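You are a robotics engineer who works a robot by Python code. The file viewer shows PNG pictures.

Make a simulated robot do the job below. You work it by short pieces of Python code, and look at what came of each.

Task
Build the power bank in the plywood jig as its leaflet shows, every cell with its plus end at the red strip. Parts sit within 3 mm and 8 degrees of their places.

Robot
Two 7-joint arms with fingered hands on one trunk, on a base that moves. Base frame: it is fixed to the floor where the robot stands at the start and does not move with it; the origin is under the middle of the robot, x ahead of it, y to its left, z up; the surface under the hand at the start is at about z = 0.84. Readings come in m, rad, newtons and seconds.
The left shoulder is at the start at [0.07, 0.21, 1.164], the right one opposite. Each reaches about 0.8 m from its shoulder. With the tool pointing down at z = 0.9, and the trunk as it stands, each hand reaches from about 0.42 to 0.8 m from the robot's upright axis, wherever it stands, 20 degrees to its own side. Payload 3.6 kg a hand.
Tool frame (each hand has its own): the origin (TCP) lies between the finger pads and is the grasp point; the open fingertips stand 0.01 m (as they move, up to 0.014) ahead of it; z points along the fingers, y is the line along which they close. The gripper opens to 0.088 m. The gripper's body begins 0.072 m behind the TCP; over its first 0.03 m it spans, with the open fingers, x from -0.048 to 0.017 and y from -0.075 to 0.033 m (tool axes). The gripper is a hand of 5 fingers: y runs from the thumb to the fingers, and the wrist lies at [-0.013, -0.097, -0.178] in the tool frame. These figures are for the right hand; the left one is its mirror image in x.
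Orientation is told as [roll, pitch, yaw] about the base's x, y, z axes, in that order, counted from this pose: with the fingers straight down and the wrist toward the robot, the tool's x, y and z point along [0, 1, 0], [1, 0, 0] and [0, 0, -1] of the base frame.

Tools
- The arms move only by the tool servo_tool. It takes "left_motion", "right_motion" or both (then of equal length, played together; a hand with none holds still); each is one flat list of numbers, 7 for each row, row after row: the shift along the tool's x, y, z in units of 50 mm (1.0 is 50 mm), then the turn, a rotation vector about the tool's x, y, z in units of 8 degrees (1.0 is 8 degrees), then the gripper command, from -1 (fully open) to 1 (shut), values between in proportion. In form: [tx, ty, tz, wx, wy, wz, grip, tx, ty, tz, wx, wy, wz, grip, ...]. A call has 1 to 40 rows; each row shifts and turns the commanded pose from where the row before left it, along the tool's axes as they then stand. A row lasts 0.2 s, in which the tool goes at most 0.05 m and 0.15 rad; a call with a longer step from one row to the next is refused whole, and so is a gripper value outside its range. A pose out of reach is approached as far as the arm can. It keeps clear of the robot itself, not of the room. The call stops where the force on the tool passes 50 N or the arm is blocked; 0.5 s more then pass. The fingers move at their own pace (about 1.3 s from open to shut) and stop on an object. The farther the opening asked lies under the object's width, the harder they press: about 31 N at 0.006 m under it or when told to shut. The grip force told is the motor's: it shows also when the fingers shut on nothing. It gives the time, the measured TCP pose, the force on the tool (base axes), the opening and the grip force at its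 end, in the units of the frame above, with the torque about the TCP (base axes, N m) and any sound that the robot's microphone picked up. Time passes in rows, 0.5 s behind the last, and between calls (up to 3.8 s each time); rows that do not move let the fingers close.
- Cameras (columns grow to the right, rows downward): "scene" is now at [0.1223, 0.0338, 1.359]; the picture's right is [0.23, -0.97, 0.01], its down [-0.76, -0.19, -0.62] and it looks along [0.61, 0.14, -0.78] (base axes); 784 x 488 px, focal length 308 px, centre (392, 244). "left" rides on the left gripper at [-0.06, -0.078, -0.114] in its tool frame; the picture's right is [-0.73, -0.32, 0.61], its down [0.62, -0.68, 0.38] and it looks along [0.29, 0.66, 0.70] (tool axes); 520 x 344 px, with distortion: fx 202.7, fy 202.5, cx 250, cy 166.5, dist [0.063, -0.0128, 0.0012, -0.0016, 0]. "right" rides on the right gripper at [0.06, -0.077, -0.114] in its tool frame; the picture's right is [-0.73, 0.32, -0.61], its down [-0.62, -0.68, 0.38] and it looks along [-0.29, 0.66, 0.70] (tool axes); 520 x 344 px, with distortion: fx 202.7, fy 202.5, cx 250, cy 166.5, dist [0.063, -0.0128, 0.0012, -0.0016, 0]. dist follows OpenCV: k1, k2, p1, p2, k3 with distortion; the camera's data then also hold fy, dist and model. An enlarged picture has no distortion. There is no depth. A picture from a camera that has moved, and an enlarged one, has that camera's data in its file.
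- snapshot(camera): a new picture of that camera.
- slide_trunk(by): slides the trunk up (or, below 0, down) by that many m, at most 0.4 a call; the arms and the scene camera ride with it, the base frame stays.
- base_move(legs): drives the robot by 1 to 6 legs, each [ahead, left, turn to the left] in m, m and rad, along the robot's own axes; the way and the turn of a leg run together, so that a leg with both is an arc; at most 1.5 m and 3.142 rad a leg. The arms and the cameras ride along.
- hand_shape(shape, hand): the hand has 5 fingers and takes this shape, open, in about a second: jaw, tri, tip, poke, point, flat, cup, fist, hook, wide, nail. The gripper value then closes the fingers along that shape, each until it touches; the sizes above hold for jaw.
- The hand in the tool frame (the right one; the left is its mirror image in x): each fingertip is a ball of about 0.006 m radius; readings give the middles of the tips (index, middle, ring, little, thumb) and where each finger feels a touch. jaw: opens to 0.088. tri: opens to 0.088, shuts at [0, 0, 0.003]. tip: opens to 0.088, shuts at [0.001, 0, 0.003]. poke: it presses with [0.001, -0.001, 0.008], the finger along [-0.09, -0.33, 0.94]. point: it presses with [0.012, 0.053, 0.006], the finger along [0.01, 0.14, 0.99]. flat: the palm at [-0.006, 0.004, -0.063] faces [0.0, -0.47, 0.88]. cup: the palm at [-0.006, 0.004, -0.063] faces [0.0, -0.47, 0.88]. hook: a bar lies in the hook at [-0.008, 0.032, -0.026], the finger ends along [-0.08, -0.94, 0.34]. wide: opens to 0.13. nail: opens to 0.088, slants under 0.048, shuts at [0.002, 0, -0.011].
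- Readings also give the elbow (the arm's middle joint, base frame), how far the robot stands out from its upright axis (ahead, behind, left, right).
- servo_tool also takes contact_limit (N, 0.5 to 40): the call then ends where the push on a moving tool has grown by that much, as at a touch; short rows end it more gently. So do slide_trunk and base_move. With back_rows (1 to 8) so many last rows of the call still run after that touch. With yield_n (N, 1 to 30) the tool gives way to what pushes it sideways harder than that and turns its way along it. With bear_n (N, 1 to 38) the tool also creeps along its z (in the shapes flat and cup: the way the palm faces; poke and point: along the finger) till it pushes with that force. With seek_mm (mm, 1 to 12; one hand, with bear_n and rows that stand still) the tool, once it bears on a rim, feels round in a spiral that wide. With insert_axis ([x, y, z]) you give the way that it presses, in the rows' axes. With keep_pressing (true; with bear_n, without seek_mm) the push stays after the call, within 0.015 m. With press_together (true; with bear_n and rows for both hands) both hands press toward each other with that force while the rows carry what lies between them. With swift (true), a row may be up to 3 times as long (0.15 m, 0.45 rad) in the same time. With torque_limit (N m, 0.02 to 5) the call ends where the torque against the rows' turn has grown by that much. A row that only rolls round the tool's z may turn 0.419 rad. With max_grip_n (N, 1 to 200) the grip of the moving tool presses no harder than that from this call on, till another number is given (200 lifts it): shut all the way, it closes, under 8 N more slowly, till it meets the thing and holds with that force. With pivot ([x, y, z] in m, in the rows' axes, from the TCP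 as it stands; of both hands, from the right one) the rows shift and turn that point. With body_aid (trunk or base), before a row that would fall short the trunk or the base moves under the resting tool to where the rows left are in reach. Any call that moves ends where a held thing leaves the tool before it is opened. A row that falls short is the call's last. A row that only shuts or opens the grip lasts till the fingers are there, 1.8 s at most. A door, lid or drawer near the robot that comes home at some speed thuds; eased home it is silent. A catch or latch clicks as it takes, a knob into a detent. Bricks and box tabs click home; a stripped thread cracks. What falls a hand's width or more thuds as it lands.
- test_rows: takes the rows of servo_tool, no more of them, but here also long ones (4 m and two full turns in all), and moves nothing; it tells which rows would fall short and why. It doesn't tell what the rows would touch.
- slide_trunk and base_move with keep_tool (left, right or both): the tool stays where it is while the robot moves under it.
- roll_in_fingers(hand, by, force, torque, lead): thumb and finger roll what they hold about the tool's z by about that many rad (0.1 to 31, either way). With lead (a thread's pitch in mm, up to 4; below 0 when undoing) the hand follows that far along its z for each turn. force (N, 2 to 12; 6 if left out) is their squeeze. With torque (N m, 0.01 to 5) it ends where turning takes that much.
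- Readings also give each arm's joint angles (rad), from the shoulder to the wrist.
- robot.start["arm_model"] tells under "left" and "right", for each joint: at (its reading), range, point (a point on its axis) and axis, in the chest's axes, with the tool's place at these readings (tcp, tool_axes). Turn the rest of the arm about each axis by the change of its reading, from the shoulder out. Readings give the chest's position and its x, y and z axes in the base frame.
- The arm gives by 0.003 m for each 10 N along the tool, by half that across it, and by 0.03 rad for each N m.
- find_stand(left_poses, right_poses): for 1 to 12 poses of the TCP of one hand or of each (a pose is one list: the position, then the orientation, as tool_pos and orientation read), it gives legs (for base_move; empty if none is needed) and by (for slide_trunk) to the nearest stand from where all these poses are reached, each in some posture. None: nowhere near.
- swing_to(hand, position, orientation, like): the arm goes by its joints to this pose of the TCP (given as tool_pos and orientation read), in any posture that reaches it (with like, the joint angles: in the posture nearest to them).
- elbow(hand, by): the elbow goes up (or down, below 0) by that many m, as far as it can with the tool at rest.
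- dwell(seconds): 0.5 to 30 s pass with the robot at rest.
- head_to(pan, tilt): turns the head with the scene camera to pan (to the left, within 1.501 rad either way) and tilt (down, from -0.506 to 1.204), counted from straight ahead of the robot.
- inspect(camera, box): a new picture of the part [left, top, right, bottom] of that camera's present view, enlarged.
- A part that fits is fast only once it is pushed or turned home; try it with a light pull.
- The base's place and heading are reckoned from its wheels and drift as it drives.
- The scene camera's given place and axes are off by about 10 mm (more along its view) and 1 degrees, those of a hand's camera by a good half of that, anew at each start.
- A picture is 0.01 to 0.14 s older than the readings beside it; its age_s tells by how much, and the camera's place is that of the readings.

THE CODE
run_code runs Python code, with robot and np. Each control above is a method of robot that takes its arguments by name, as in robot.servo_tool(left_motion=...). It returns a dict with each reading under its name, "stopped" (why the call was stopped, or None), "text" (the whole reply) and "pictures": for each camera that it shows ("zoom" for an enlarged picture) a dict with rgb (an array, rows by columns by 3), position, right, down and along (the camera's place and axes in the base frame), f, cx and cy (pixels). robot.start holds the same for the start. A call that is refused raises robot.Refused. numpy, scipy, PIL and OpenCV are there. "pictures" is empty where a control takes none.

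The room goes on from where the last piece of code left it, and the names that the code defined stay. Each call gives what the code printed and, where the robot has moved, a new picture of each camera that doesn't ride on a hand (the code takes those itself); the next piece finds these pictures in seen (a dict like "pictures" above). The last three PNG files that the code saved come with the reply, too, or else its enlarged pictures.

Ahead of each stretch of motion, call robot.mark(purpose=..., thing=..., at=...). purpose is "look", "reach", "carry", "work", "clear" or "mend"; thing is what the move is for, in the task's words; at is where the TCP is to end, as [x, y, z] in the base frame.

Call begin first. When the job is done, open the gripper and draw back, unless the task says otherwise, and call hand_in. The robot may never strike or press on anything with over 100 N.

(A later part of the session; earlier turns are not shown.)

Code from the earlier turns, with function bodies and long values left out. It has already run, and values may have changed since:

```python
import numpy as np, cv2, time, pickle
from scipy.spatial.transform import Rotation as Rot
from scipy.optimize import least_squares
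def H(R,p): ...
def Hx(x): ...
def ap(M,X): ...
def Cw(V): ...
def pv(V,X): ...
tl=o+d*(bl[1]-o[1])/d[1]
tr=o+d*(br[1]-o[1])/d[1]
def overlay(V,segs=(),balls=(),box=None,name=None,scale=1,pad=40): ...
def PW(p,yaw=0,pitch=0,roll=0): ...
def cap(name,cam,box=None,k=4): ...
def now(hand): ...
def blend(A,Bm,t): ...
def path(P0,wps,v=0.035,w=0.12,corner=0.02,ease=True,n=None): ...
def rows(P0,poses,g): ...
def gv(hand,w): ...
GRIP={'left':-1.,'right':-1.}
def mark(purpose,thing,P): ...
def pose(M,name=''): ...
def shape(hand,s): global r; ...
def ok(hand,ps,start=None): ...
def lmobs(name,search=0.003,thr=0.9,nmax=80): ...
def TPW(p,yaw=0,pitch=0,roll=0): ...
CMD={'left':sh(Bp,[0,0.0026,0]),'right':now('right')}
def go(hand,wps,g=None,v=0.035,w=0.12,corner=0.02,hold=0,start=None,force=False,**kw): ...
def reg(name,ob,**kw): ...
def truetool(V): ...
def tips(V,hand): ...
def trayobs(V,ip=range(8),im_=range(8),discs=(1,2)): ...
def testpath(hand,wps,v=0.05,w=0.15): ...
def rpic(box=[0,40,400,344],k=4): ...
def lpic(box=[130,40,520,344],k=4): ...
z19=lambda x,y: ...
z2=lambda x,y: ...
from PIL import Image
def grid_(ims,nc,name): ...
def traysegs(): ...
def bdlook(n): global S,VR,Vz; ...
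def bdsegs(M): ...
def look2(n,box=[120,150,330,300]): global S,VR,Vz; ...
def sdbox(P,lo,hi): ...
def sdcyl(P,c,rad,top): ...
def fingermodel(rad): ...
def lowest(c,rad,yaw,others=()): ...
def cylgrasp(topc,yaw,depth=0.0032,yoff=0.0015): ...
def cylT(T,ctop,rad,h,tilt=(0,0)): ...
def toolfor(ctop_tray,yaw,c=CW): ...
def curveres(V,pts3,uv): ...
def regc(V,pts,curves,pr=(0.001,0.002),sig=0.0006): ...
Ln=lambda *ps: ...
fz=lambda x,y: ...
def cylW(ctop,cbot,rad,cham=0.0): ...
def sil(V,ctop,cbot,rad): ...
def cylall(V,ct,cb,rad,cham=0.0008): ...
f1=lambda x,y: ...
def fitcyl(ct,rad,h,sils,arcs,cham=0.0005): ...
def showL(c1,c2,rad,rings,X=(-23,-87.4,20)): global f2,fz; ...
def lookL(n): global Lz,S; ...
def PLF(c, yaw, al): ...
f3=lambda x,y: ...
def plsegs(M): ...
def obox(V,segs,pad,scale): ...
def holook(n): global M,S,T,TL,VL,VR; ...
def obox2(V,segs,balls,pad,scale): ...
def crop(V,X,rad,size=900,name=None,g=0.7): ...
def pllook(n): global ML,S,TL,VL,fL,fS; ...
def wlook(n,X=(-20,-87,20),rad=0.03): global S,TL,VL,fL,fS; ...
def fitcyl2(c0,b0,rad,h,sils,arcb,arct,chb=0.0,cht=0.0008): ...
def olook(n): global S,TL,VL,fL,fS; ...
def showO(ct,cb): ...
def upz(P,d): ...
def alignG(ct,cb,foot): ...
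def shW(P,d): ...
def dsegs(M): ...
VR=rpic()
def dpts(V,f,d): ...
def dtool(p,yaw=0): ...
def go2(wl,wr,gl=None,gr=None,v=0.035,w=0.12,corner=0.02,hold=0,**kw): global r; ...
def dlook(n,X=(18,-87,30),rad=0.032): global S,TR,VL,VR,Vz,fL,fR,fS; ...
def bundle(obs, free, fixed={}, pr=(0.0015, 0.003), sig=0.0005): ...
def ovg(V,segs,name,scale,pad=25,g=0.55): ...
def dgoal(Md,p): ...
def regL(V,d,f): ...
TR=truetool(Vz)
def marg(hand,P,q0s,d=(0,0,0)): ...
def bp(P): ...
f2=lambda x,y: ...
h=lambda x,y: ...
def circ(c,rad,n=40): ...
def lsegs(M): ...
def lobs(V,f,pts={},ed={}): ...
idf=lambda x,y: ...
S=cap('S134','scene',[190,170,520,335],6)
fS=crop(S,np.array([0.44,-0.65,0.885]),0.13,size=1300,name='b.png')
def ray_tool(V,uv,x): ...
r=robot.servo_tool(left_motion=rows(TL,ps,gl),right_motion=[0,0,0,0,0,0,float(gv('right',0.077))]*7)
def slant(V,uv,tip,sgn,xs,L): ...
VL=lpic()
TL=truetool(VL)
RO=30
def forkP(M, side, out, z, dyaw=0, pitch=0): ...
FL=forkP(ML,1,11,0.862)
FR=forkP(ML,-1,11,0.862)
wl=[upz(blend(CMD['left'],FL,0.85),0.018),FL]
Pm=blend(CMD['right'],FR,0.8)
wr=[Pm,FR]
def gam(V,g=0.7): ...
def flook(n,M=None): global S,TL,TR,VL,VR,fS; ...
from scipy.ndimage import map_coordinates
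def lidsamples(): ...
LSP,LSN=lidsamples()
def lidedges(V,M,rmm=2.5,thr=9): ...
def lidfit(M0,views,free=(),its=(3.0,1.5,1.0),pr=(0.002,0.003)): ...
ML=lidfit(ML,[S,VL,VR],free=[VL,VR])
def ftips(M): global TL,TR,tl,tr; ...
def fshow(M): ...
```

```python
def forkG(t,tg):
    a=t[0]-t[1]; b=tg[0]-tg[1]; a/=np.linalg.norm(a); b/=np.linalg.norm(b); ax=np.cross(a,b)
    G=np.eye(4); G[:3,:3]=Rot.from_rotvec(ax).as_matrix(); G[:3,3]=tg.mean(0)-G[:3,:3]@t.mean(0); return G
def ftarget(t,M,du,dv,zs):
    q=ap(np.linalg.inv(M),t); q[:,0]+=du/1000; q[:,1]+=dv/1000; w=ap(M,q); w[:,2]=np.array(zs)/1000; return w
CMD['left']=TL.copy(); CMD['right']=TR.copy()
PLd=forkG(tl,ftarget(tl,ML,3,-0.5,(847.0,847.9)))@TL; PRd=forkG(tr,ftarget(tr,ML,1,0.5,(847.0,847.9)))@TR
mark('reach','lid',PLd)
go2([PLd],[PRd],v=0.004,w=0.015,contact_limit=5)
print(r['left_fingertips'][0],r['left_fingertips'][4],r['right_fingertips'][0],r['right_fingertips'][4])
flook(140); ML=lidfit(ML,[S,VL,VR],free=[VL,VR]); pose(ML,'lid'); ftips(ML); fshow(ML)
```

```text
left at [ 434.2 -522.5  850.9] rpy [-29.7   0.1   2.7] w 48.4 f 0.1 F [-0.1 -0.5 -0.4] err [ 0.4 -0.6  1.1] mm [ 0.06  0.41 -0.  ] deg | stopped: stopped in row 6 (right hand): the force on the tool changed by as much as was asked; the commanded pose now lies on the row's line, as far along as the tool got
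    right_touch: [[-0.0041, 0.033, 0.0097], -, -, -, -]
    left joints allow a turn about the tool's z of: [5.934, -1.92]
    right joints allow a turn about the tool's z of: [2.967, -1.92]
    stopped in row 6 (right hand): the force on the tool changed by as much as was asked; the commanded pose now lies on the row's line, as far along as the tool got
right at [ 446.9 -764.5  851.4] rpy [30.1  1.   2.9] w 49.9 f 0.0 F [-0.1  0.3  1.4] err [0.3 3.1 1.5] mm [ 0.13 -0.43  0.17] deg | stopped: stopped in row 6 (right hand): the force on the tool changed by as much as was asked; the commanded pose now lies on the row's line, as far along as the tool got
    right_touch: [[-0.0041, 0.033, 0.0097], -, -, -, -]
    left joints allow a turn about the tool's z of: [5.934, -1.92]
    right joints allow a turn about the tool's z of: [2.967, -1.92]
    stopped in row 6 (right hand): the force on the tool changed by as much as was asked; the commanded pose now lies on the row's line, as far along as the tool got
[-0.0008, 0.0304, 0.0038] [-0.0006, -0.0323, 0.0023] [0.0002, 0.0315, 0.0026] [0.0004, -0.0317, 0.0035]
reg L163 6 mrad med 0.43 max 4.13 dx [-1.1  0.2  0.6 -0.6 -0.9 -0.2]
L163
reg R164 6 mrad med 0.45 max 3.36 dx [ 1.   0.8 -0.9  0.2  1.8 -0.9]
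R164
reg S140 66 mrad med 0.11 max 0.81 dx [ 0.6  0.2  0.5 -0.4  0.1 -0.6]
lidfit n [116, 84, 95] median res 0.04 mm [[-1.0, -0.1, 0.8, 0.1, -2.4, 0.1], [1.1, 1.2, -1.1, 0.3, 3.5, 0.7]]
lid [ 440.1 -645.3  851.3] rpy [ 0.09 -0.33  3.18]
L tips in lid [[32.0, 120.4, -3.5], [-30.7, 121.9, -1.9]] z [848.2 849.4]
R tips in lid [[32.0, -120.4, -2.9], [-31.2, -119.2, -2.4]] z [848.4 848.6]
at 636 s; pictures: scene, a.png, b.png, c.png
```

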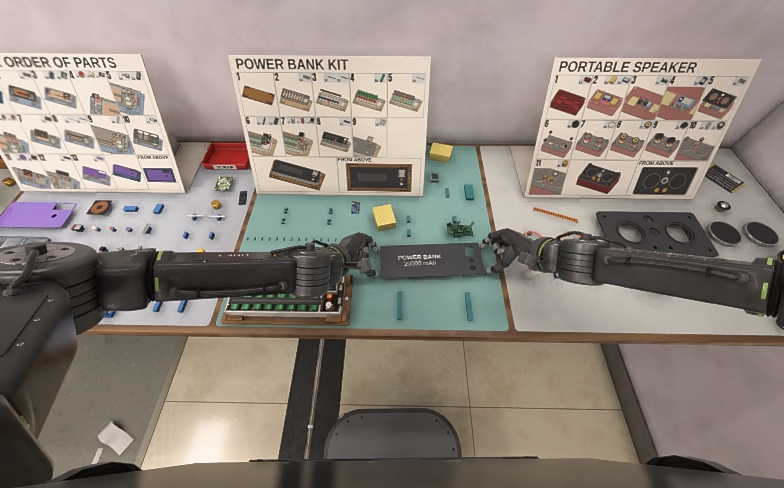

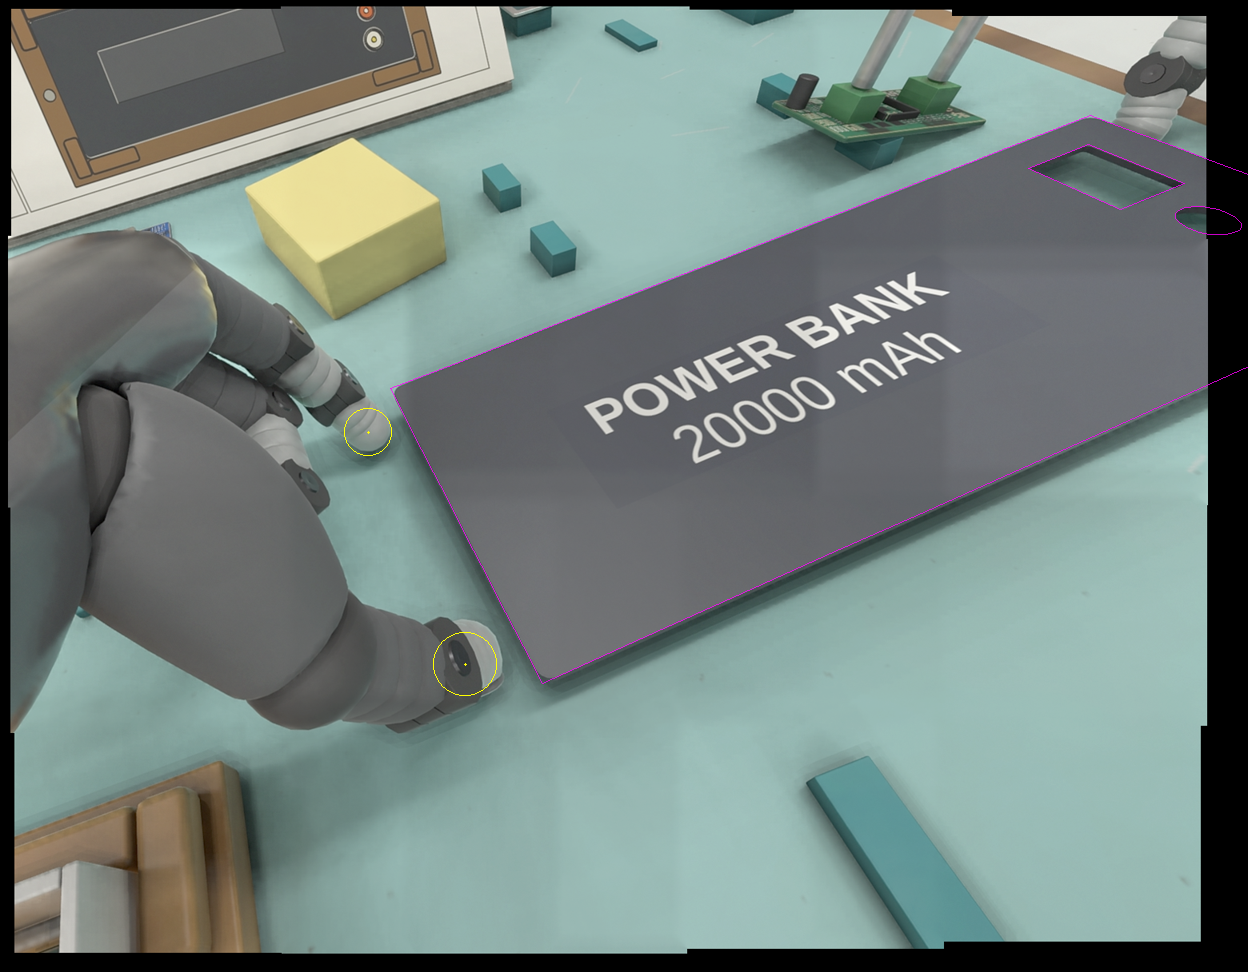

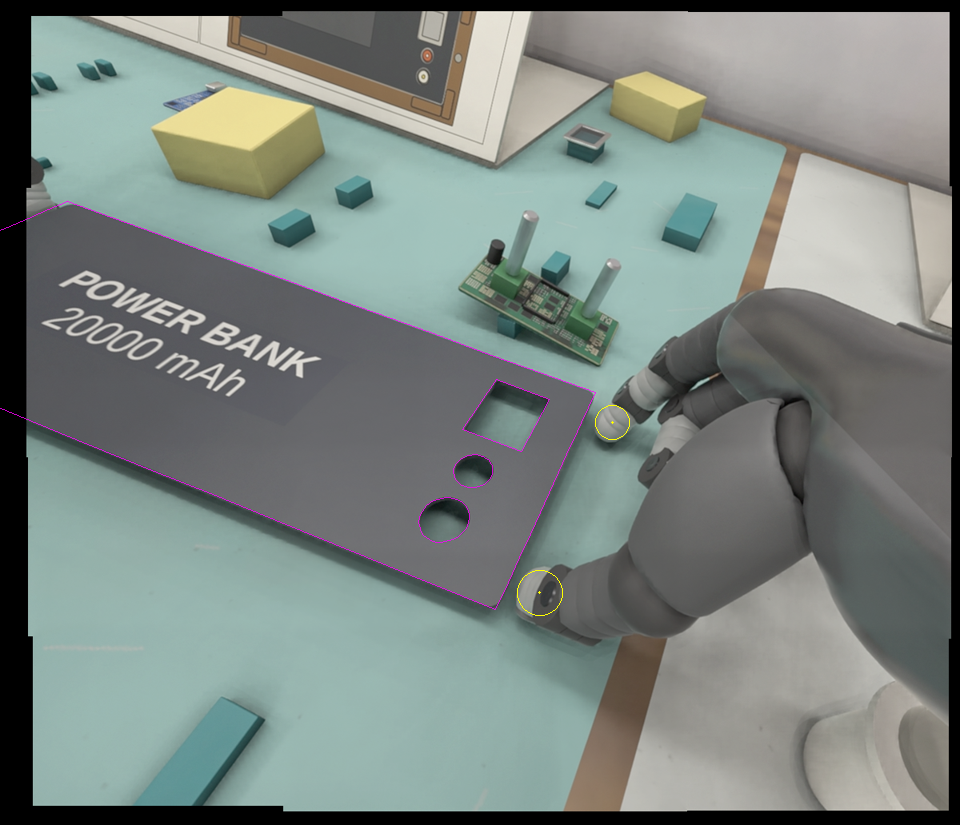

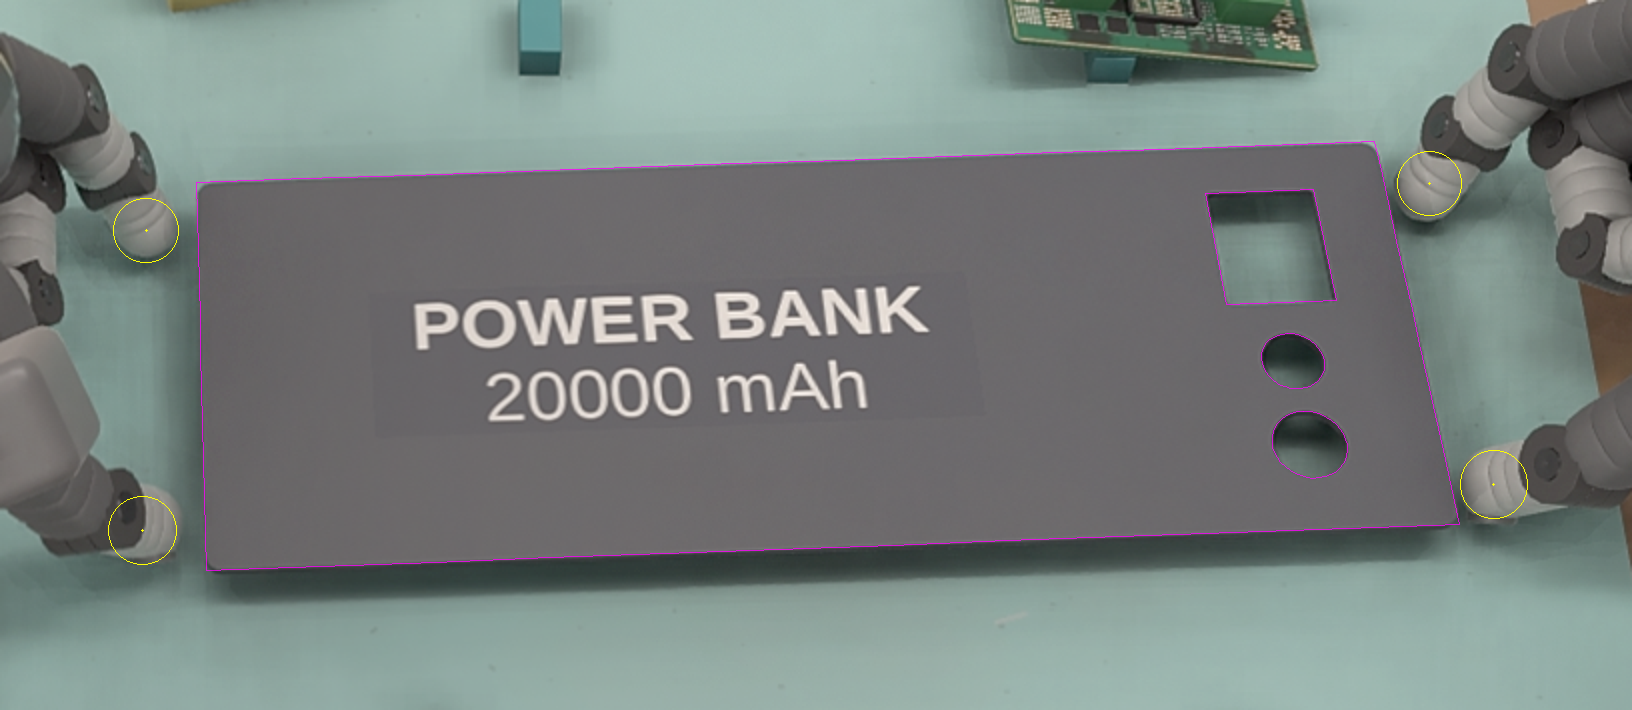

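```python
CMD['left']=TL.copy(); CMD['right']=TR.copy()
L1=forkG(tl,ftarget(tl,ML,-0.3,-2.0,(847.4,847.9)))@TL; R1=forkG(tr,ftarget(tr,ML,0,1.0,(848.3,848.0)))@TR
L2=forkG(tl,ftarget(tl,ML,-0.5,-6.9,(847.4,847.9)))@TL; R2=forkG(tr,ftarget(tr,ML,0,5.8,(848.3,848.0)))@TR
mark('carry','lid',TPW([0,116,30],0))
go2([L1,L2],[R1,R2],v=0.0012,w=0.01,corner=0.001,hold=2,contact_limit=9)
print(r['left_fingertips'][0],r['left_fingertips'][4],r['right_fingertips'][0],r['right_fingertips'][4])
flook(141); ML=lidfit(ML,[S,VL,VR],free=[VL,VR],its=(5,3,1.5,1)); pose(ML,'lid'); ftips(ML); fshow(ML)
```

```text
left at [ 433.2 -528.5  851.7] rpy [-29.7  -0.7   2.7] w 52.7 f 5.7 F [-0.   3.4  0.5] err [-1.5  0.5  1.7] mm [ 0.01 -0.08  0.03] deg | stopped: None
    left_touch: [[-0.0046, 0.0305, 0.0056], -, -, -, [-0.0023, -0.0319, 0.0064]]
    right_touch: [[0.0041, 0.032, 0.004], -, -, -, [-0.0017, -0.0327, 0.0066]]
    left joints allow a turn about the tool's z of: [5.934, -1.92]
    right joints allow a turn about the tool's z of: [2.967, -1.92]
right at [ 445.9 -762.1  851.8] rpy [30.   0.4  2.7] w 52.6 f 5.0 F [ 0.1 -4.6  3.1] err [-1.1 -1.2  1.2] mm [ 0.07  0.02 -0.05] deg | stopped: None
    left_touch: [[-0.0046, 0.0305, 0.0056], -, -, -, [-0.0023, -0.0319, 0.0064]]
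    right_touch: [[0.0041, 0.032, 0.004], -, -, -, [-0.0017, -0.0327, 0.0066]]
    left joints allow a turn about the tool's z of: [5.934, -1.92]
    right joints allow a turn about the tool's z of: [2.967, -1.92]
[0.0002, 0.0309, 0.0026] [0.0011, -0.0313, 0.0035] [-0.0001, 0.0309, 0.0053] [-0.0003, -0.0321, 0.0032]
reg L165 7 mrad med 0.41 max 4.08 dx [ 0.8  0.3  0.4 -0.   0.2  0.5]
L165
reg R166 7 mrad med 1.09 max 5.37 dx [ 0.1 -0.8  0.5 -0.6  0.8 -0.9]
R166
reg S141 66 mrad med 0.11 max 0.73 dx [ 0.6  0.2  0.5 -0.5  0.1 -0.6]
lidfit n [115, 87, 96] median res 0.05 mm [[0.9, 0.3, -0.1, 0.2, -0.4, 1.2], [0.1, -0.7, 1.0, -0.5, 1.5, -0.7]]
lid [ 439.7 -646.   851.9] rpy [-0.09 -0.74  2.95]
L tips in lid [[31.6, 116.4, -2.8], [-30.6, 117.0, -4.2]] z [849.3 847.2]
R tips in lid [[31.5, -114.4, -5.8], [-31.5, -115.3, -2.8]] z [846.7 848.9]
at 638 s; pictures: scene, a.png, b.png, c.png
```

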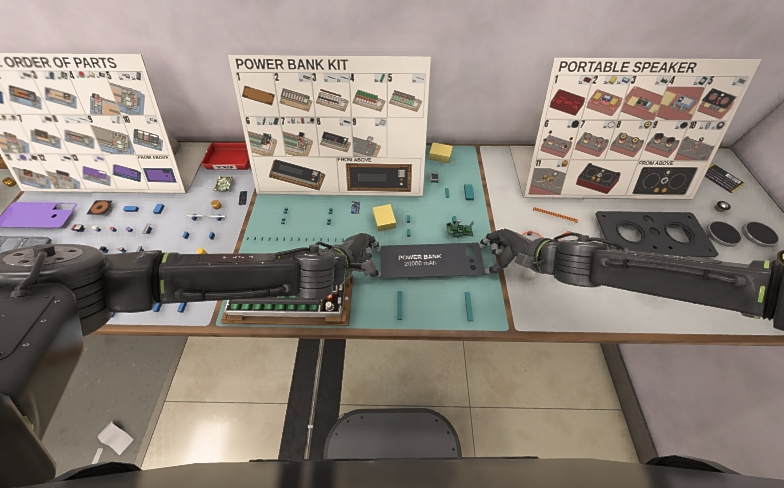

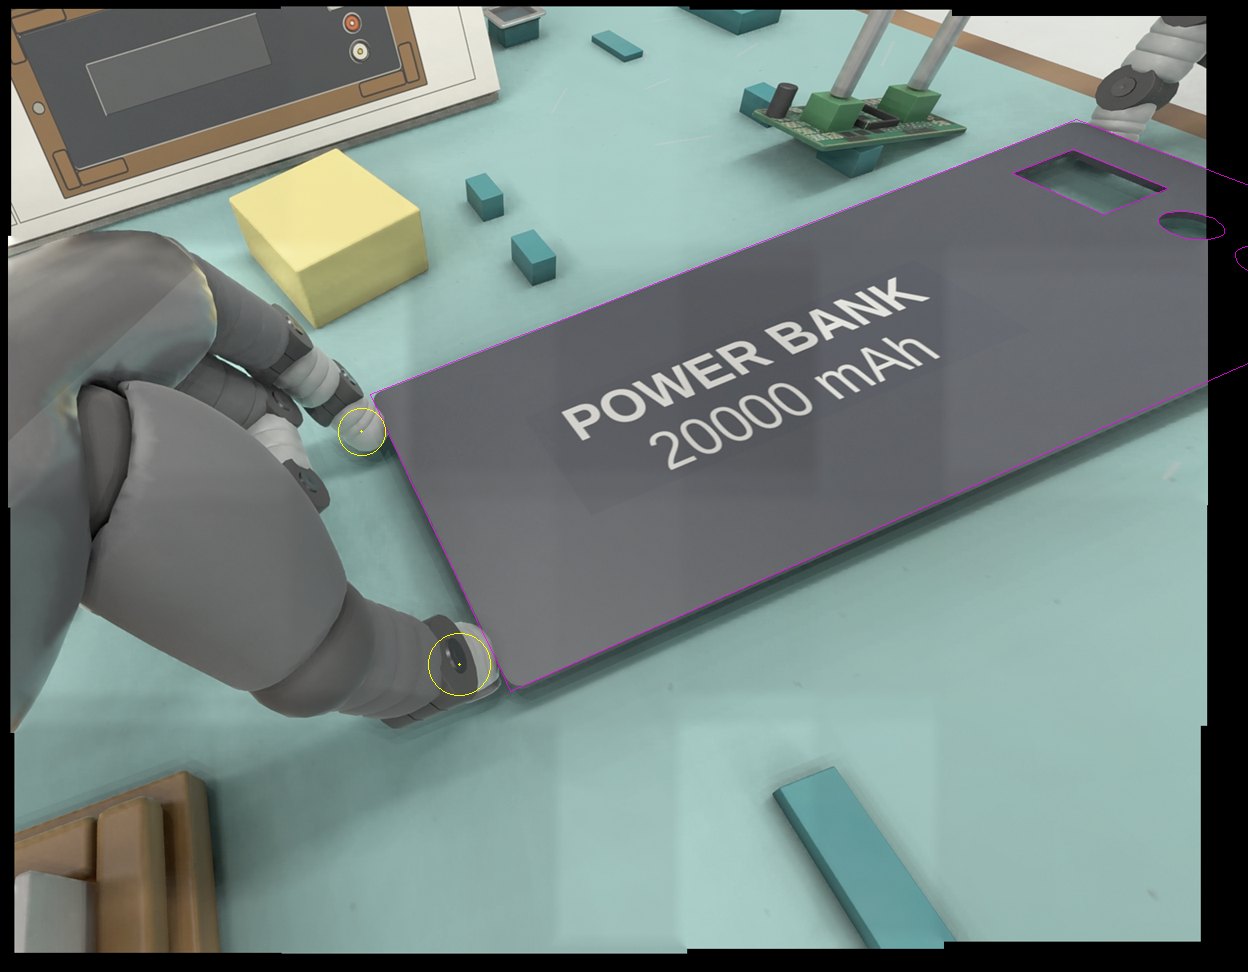

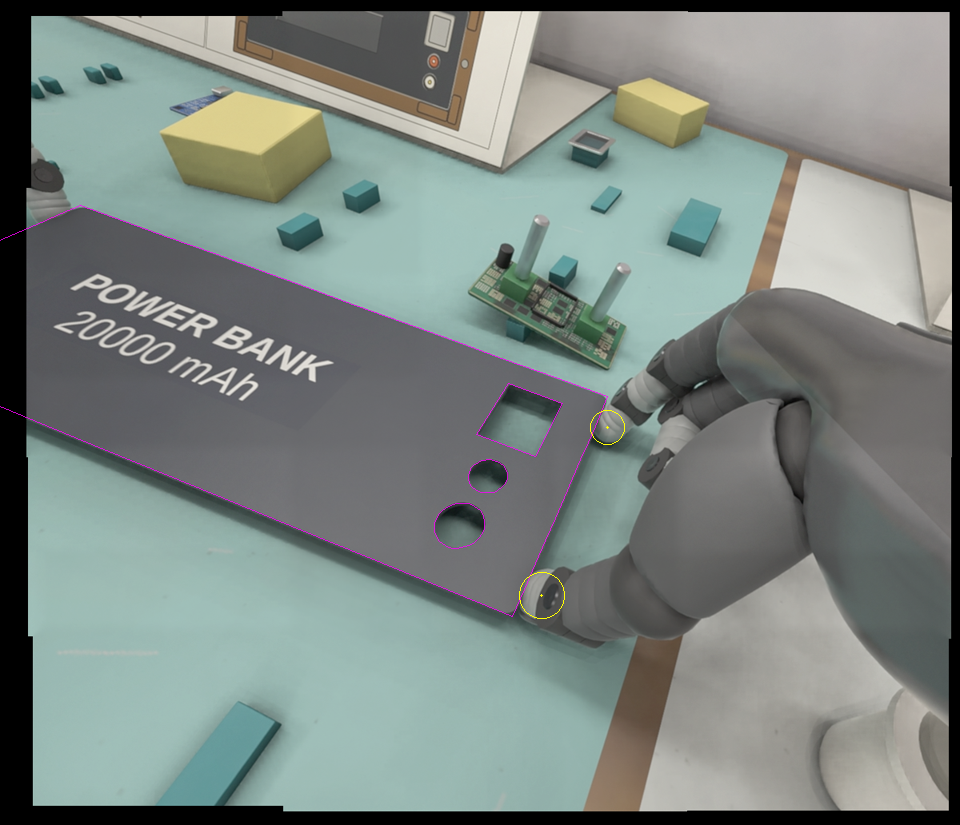

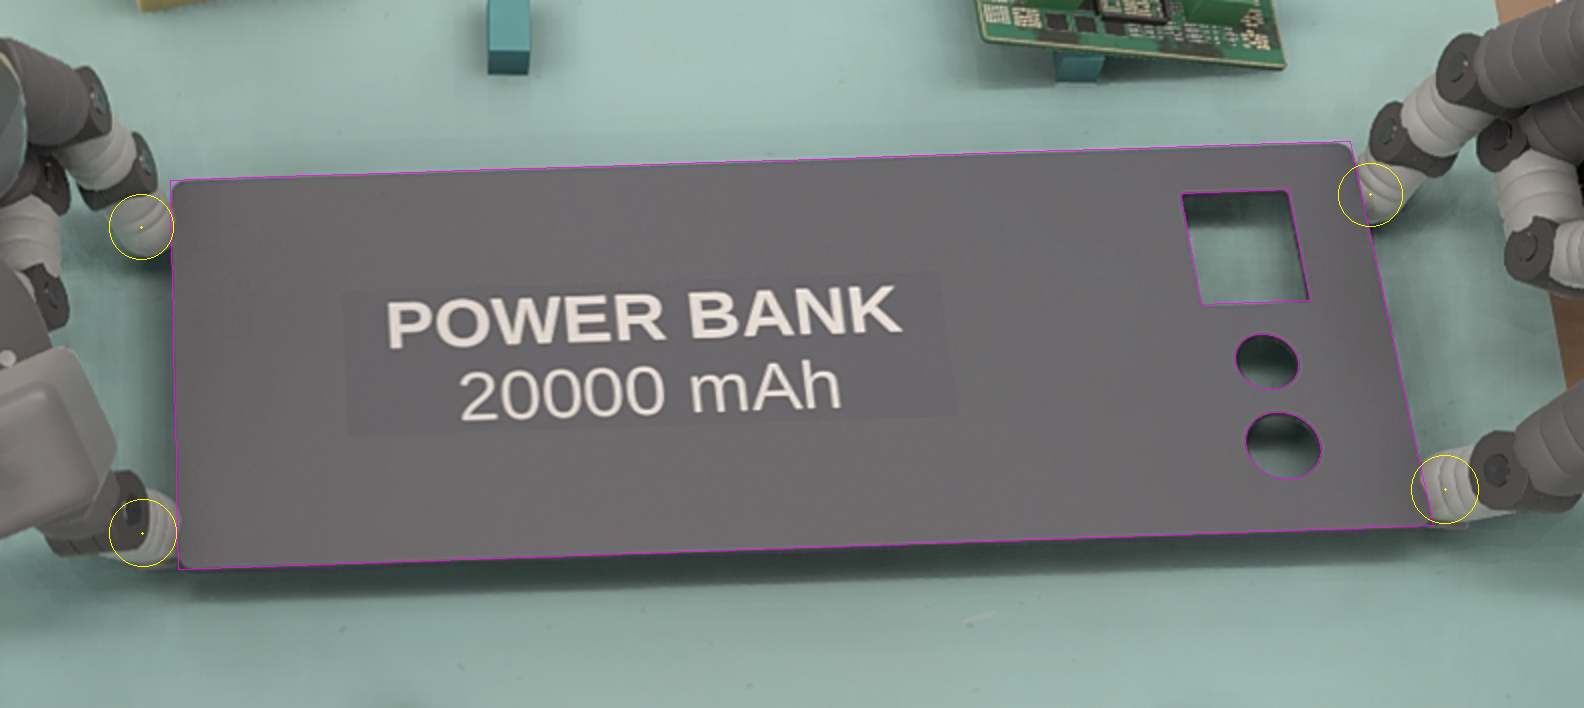

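```python
Lc,Rc=CMD['left'].copy(),CMD['right'].copy()
def play2(pl,pr,gl=None,gr=None,**kw):
    global r
    gl=GRIP['left'] if gl is None else gl; gr=GRIP['right'] if gr is None else gr
    r=robot.servo_tool(left_motion=rows(CMD['left'],pl,gl),right_motion=rows(CMD['right'],pr,gr),**kw)
    GRIP['left']=float(np.ravel(gl)[-1]); GRIP['right']=float(np.ravel(gr)[-1])
    for h in ('left','right'): print(h,'w %.1f f %.1f'%(r[h+'_width']*1000,r[h+'_finger_force']),'F',r[h+'_ft_force'],'tips',(np.array(r[h+'_fingertips'])[[0,4]]*1000).round(1).tolist())
    print([l for l in r['text'].split('\n') if 'touch' in l or 'heard' in l],r['stopped'])
    if r['stopped']: CMD['left']=now('left'); CMD['right']=now('right')
    else: CMD['left']=pl[-1]; CMD['right']=pr[-1]
zs=[0.6,1.6,3,4.4,5.5,6]
play2([shW(Lc,(0,-0.1*z,z)) for z in zs],[shW(Rc,(0,0.1*z,z)) for z in zs],max_grip_n=1)
flook(142); ML=lidfit(upz(ML,0.003),[S,VL,VR],free=[VL,VR],its=(5,3,1.5,1)); pose(ML,'lid'); ftips(ML); fshow(ML)
```

```text
left w 44.7 f 0.3 F [0.3, 1.7, -0.8] tips [[1.1, 29.1, 3.2], [1.6, -28.8, 1.5]]
right w 46.2 f 0.5 F [0.5, -2.0, 0.2] tips [[-0.6, 28.3, 3.8], [-2.0, -30.0, 1.8]]
['left_touch: [[-0.0041, 0.0292, 0.0028], -, -, -, [-0.0049, -0.0288, 0.0016]]', 'right_touch: [[0.005, 0.029, 0.0023], -, -, -, [0.0042, -0.0312, 0.002]]'] None
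reg L167 7 mrad med 0.71 max 3.74 dx [ 0.2 -0.   1.2 -0.1  0.7  0.3]
L167
reg R168 10 mrad med 0.21 max 6.57 dx [ 1.1  0.8 -0.2 -1.3  1.4 -0.9]
R168
reg S142 65 mrad med 0.13 max 0.90 dx [ 0.7  0.1  0.5 -0.5  0.  -0.6]
lidfit n [115, 86, 97] median res 0.05 mm [[0.3, -0.2, 0.4, -0.3, -0.5, 1.1], [1.1, 0.9, -0.3, -1.3, 2.8, 0.1]]
lid [ 440.1 -645.9  859.2] rpy [ 0.07 -0.56  3.81]
L tips in lid [[31.7, 115.7, -6.3], [-26.2, 118.1, -5.4]] z [853.3 853.6]
R tips in lid [[27.1, -115.2, -6.0], [-31.2, -116.3, -3.9]] z [853.3 854.9]
at 640 s; pictures: scene, a.png, b.png, c.png
```

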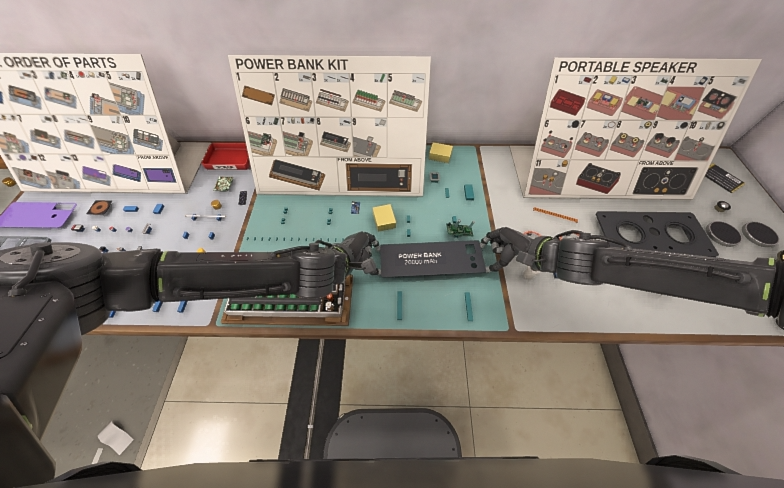

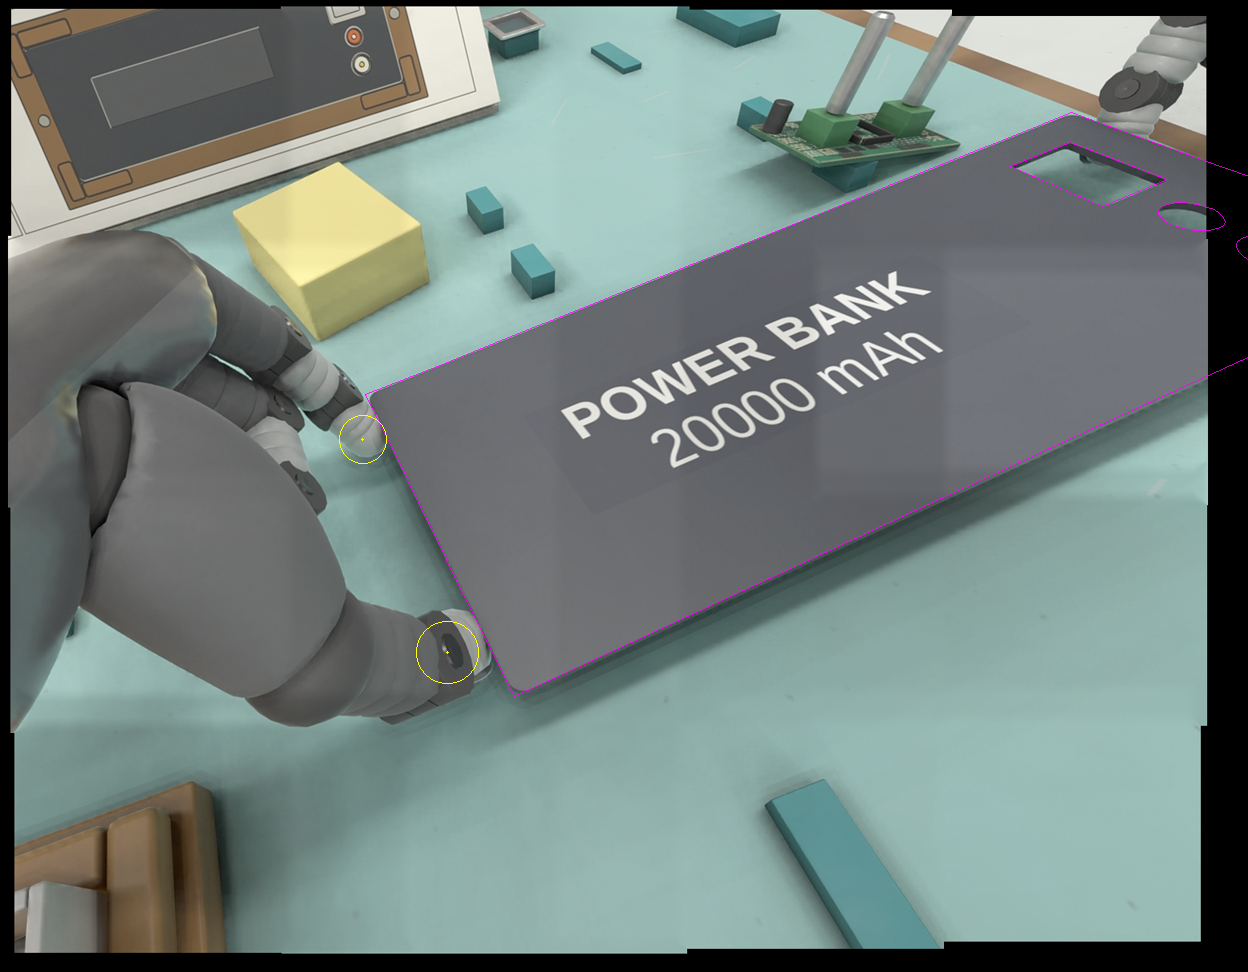

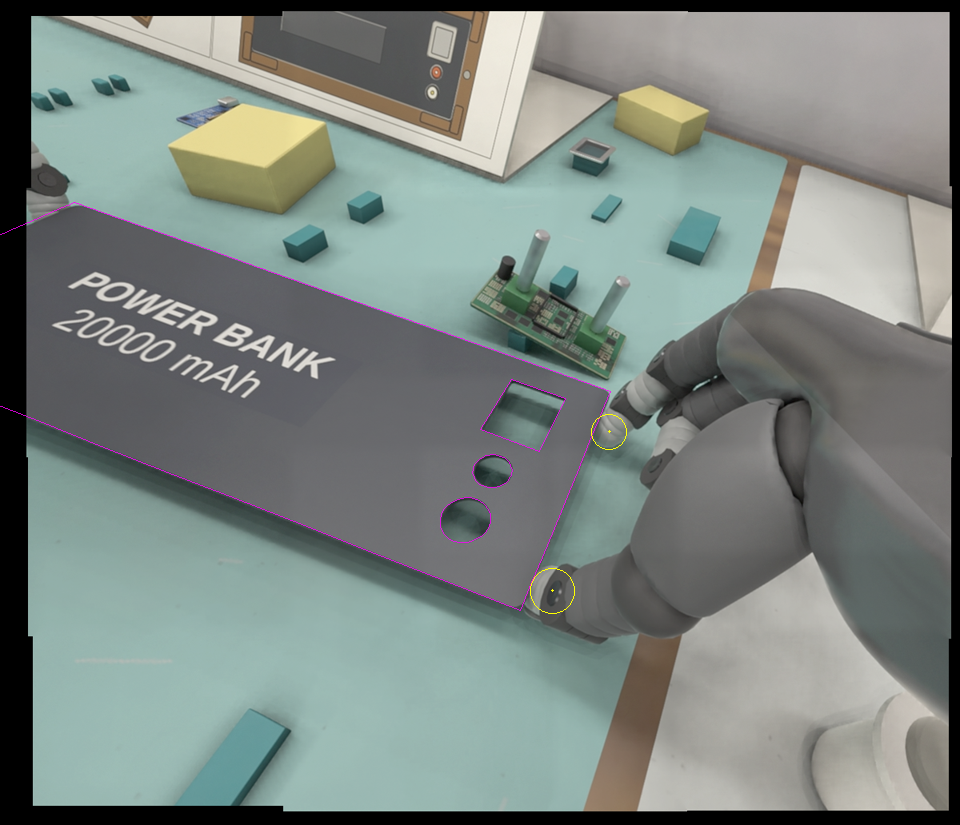

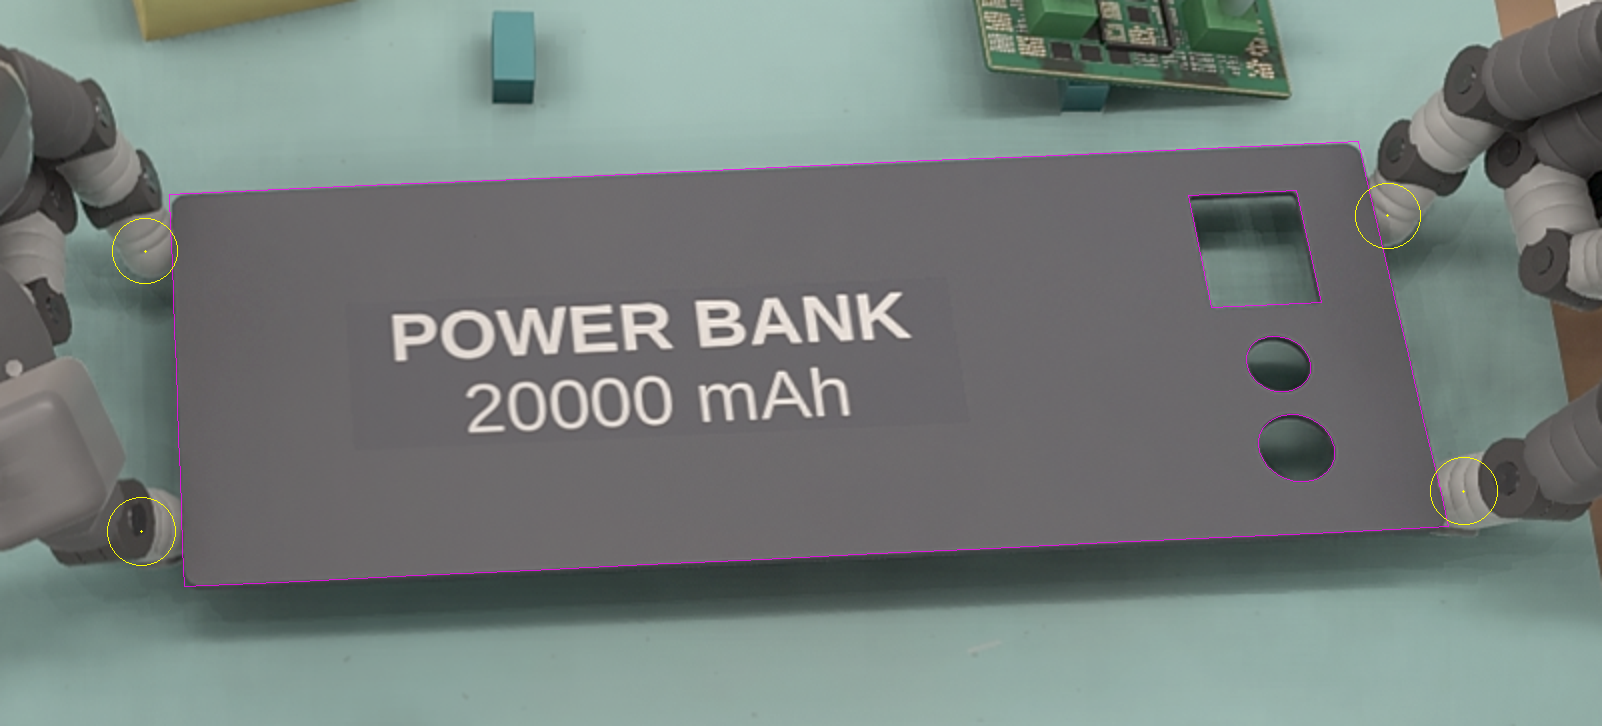

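```python
Lc,Rc=CMD['left'].copy(),CMD['right'].copy()
ts=[0.1,0.3,0.55,0.8,0.95,1,1,1]
play2([shW(Lc,(0,-1.7*t,8*t)) for t in ts],[shW(Rc,(0,1.7*t,8*t)) for t in ts])
flook(143); ML=lidfit(upz(ML,0.009),[S,VL,VR],free=[VL,VR],its=(5,3,1.5,1)); pose(ML,'lid'); ftips(ML); fshow(ML)
```

```text
left w 46.2 f 0.5 F [0.2, 0.7, -1.0] tips [[0.0, 28.5, 2.8], [-0.3, -31.6, 1.5]]
right w 47.4 f 0.8 F [-0.1, -1.5, 0.6] tips [[0.5, 29.2, 4.2], [-1.4, -31.5, 2.2]]
['left_touch: [[-0.0058, 0.0334, -0.0052], -, -, -, [-0.0053, -0.0333, -0.0059]]', 'right_touch: [-, -, -, -, [0.0061, -0.0321, -0.005]]'] None
reg L169 5 mrad med 0.39 max 0.57 dx [ 0.2  0.3  1.  -0.3  0.8 -0.9]
L169
reg R170 12 mrad med 0.27 max 6.33 dx [-0.   0.   0.3 -0.5  0.8  0.1]
R170
reg S143 65 mrad med 0.11 max 0.75 dx [ 0.6  0.2  0.4 -0.6  0.1 -0.5]
lidfit n [114, 84, 97] median res 0.04 mm [[-0.1, 0.1, 0.9, -0.1, 0.9, -0.2], [0.3, 0.2, 0.1, -0.8, 0.5, 0.7]]
lid [ 439.  -645.5  874.2] rpy [ 0.15 -0.26  2.95]
L tips in lid [[29.9, 112.6, -12.8], [-30.2, 113.3, -12.0]] z [861.8 862.3]
R tips in lid [[31.0, -111.4, -12.8], [-29.7, -113.9, -11.1]] z [861.2 862.6]
at 642 s; pictures: scene, a.png, b.png, c.png
```

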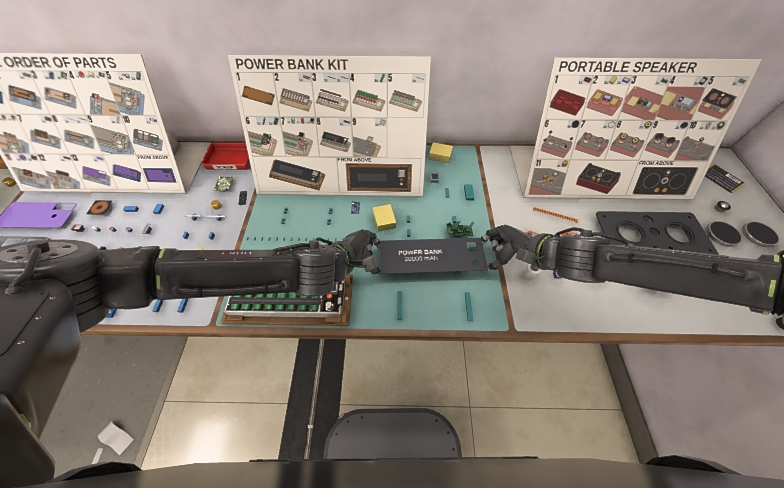

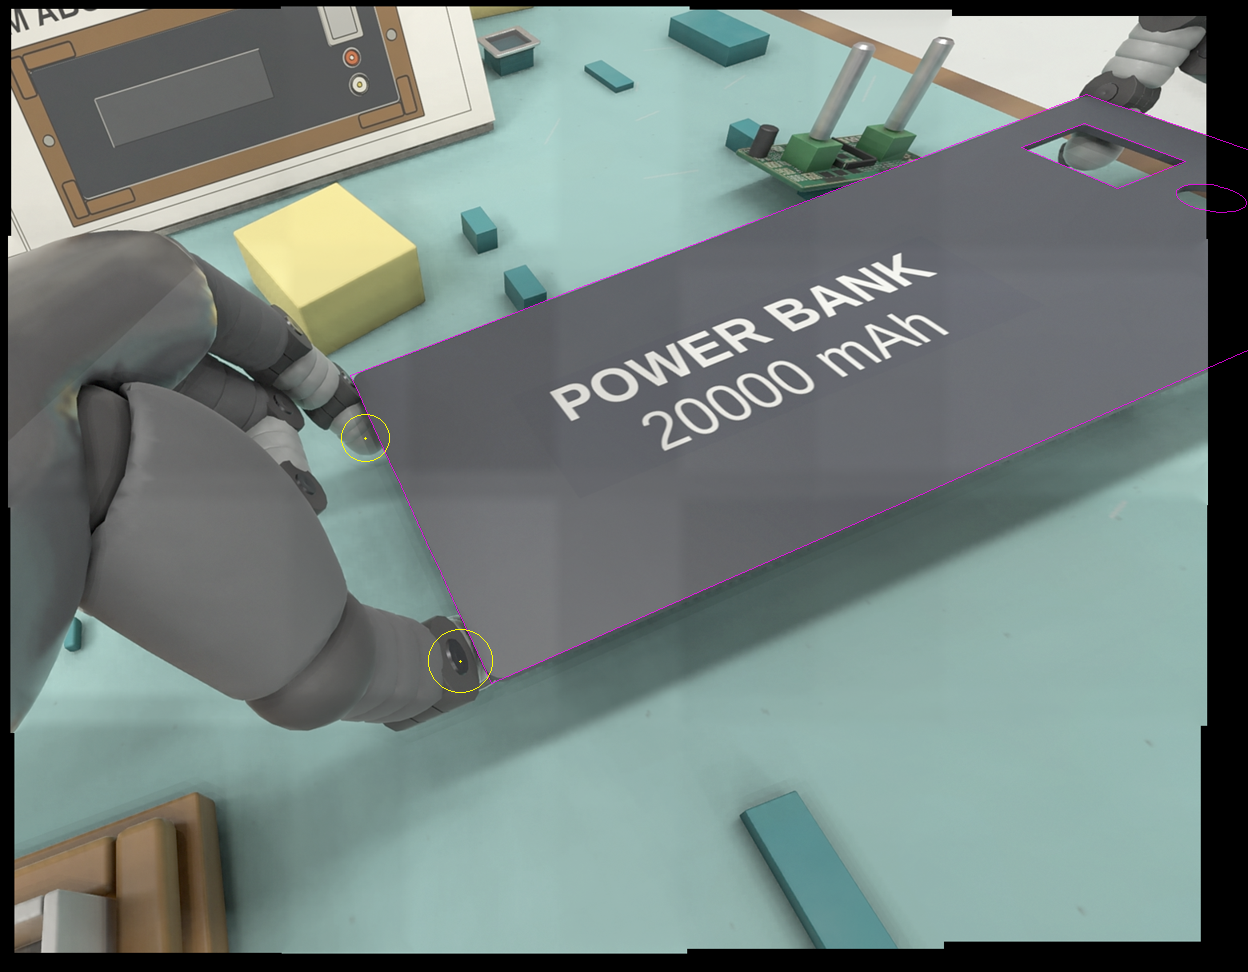

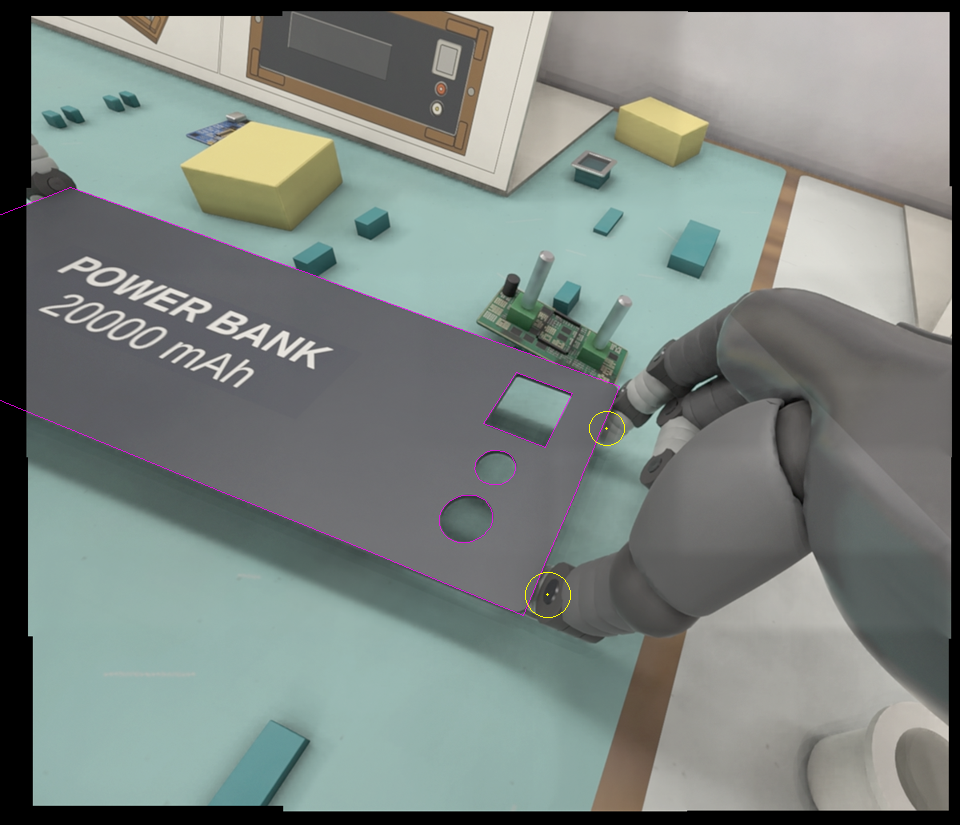

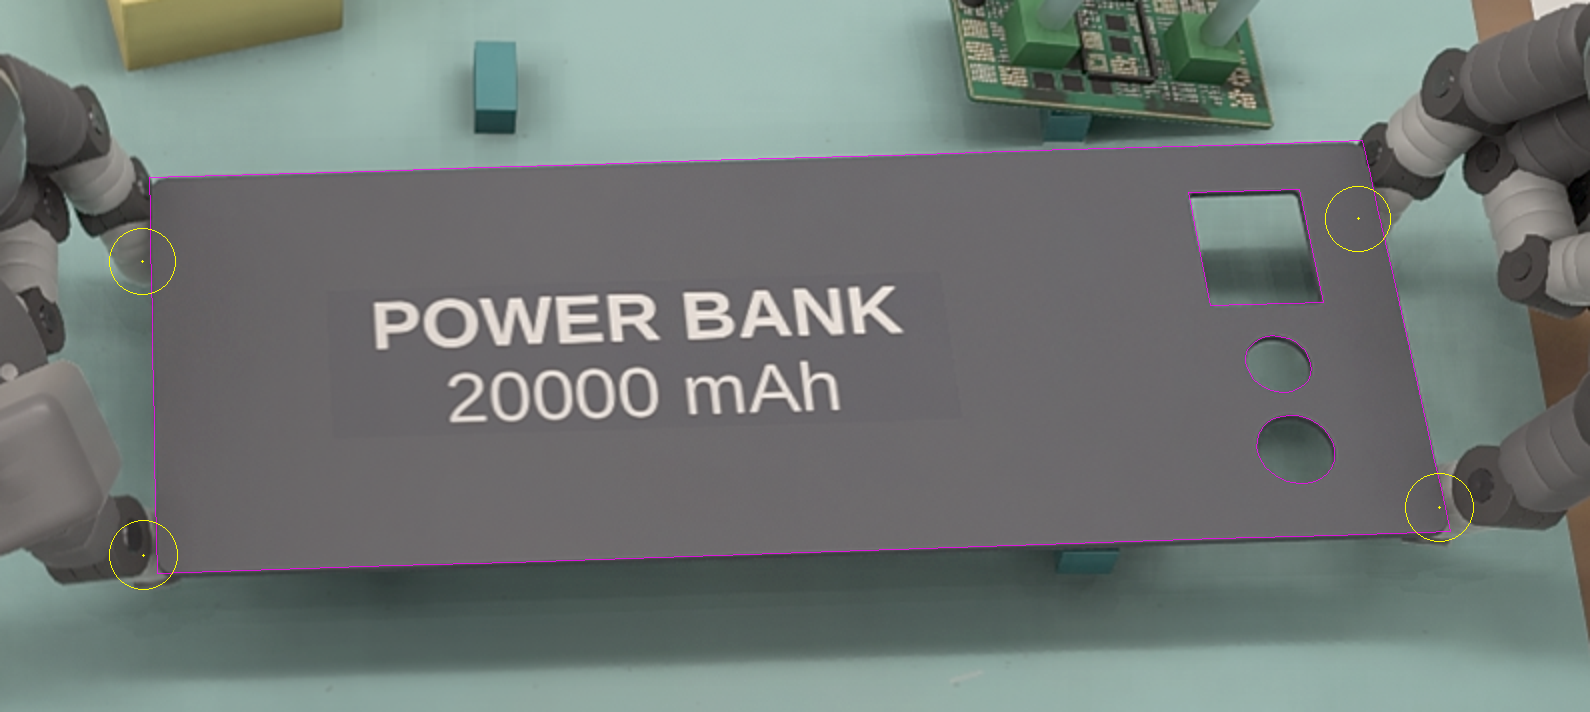

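```python
def carry2(goals,v=0.008,w=0.01,corner=0.02,M0=None,**kw):
    M0=ML if M0 is None else M0
    ps=path(M0,goals,v,w,corner); A=np.linalg.inv(M0)@CMD['left']; B=np.linalg.inv(M0)@CMD['right']
    pl=[p@A for p in ps]; pr=[p@B for p in ps]; print('rows',len(ps))
    if not(ok('left',pl,CMD['left']) and ok('right',pr,CMD['right'])): raise RuntimeError('short')
    play2(pl,pr,**kw); return ps[-1]
def LM_(p,yaw): return H(Rot.from_euler('z',yaw,degrees=True).as_matrix(),np.array(p)/1000)
Mh=LM_((348.5,-352.3,905),-0.15); M1=LM_((436,-636,905),2.8); M2=blend(M1,Mh,0.5)
A=np.linalg.inv(ML)@CMD['left']; B=np.linalg.inv(ML)@CMD['right']
testpath('left',[M1@A,Mh@A,upz(Mh,-0.02)@A]); testpath('right',[M1@B,Mh@B,upz(Mh,-0.02)@B])
mark('carry','lid',Mh@A)
Me=carry2([M1,M2],v=0.009)
flook(144); ML=lidfit(Me,[S,VL,VR],free=[VL,VR],its=(7,4,2,1)); pose(ML,'lid'); ftips(ML); fshow(ML)
```

```text
7 every row is in reach
7 every row is in reach
rows 22
left w 45.9 f 0.6 F [0.3, 1.4, -0.1] tips [[0.0, 28.5, 2.8], [-0.3, -31.6, 1.5]]
right w 48.3 f 0.4 F [-0.3, -0.6, 0.1] tips [[0.5, 29.2, 4.2], [-0.3, -31.1, 1.6]]
['left_touch: [[-0.0062, 0.0324, -0.0042], -, -, -, [-0.0054, -0.0335, -0.0063]]', 'right_touch: [[0.006, 0.0332, -0.0053], -, -, -, [0.0058, -0.0331, -0.0052]]'] None
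reg L171 22 mrad med 0.34 max 3.91 dx [-0.2 -0.3  0.6 -0.2 -0.5  0.9]
L171
reg R172 48 mrad med 0.33 max 3.93 dx [ 1.8  0.6 -0.1 -0.3  1.   0.6]
R172
reg S144 62 mrad med 0.10 max 0.84 dx [ 0.3  0.2  0.2 -0.6  0.4 -0.4]
lidfit n [114, 83, 96] median res 0.04 mm [[-0.5, -0.5, 0.2, -0.9, 0.3, 0.2], [1.9, 1.0, -0.0, 0.7, 0.9, 0.6]]
lid [ 391.8 -494.2  904.7] rpy [-0.24  0.37  1.23]
L tips in lid [[30.1, 112.4, -12.8], [-30.0, 112.7, -12.2]] z [891.3 892.3]
R tips in lid [[30.7, -111.2, -12.5], [-29.6, -113.1, -10.0]] z [892.5 895.4]
at 648 s; pictures: scene, a.png, b.png, c.png
```

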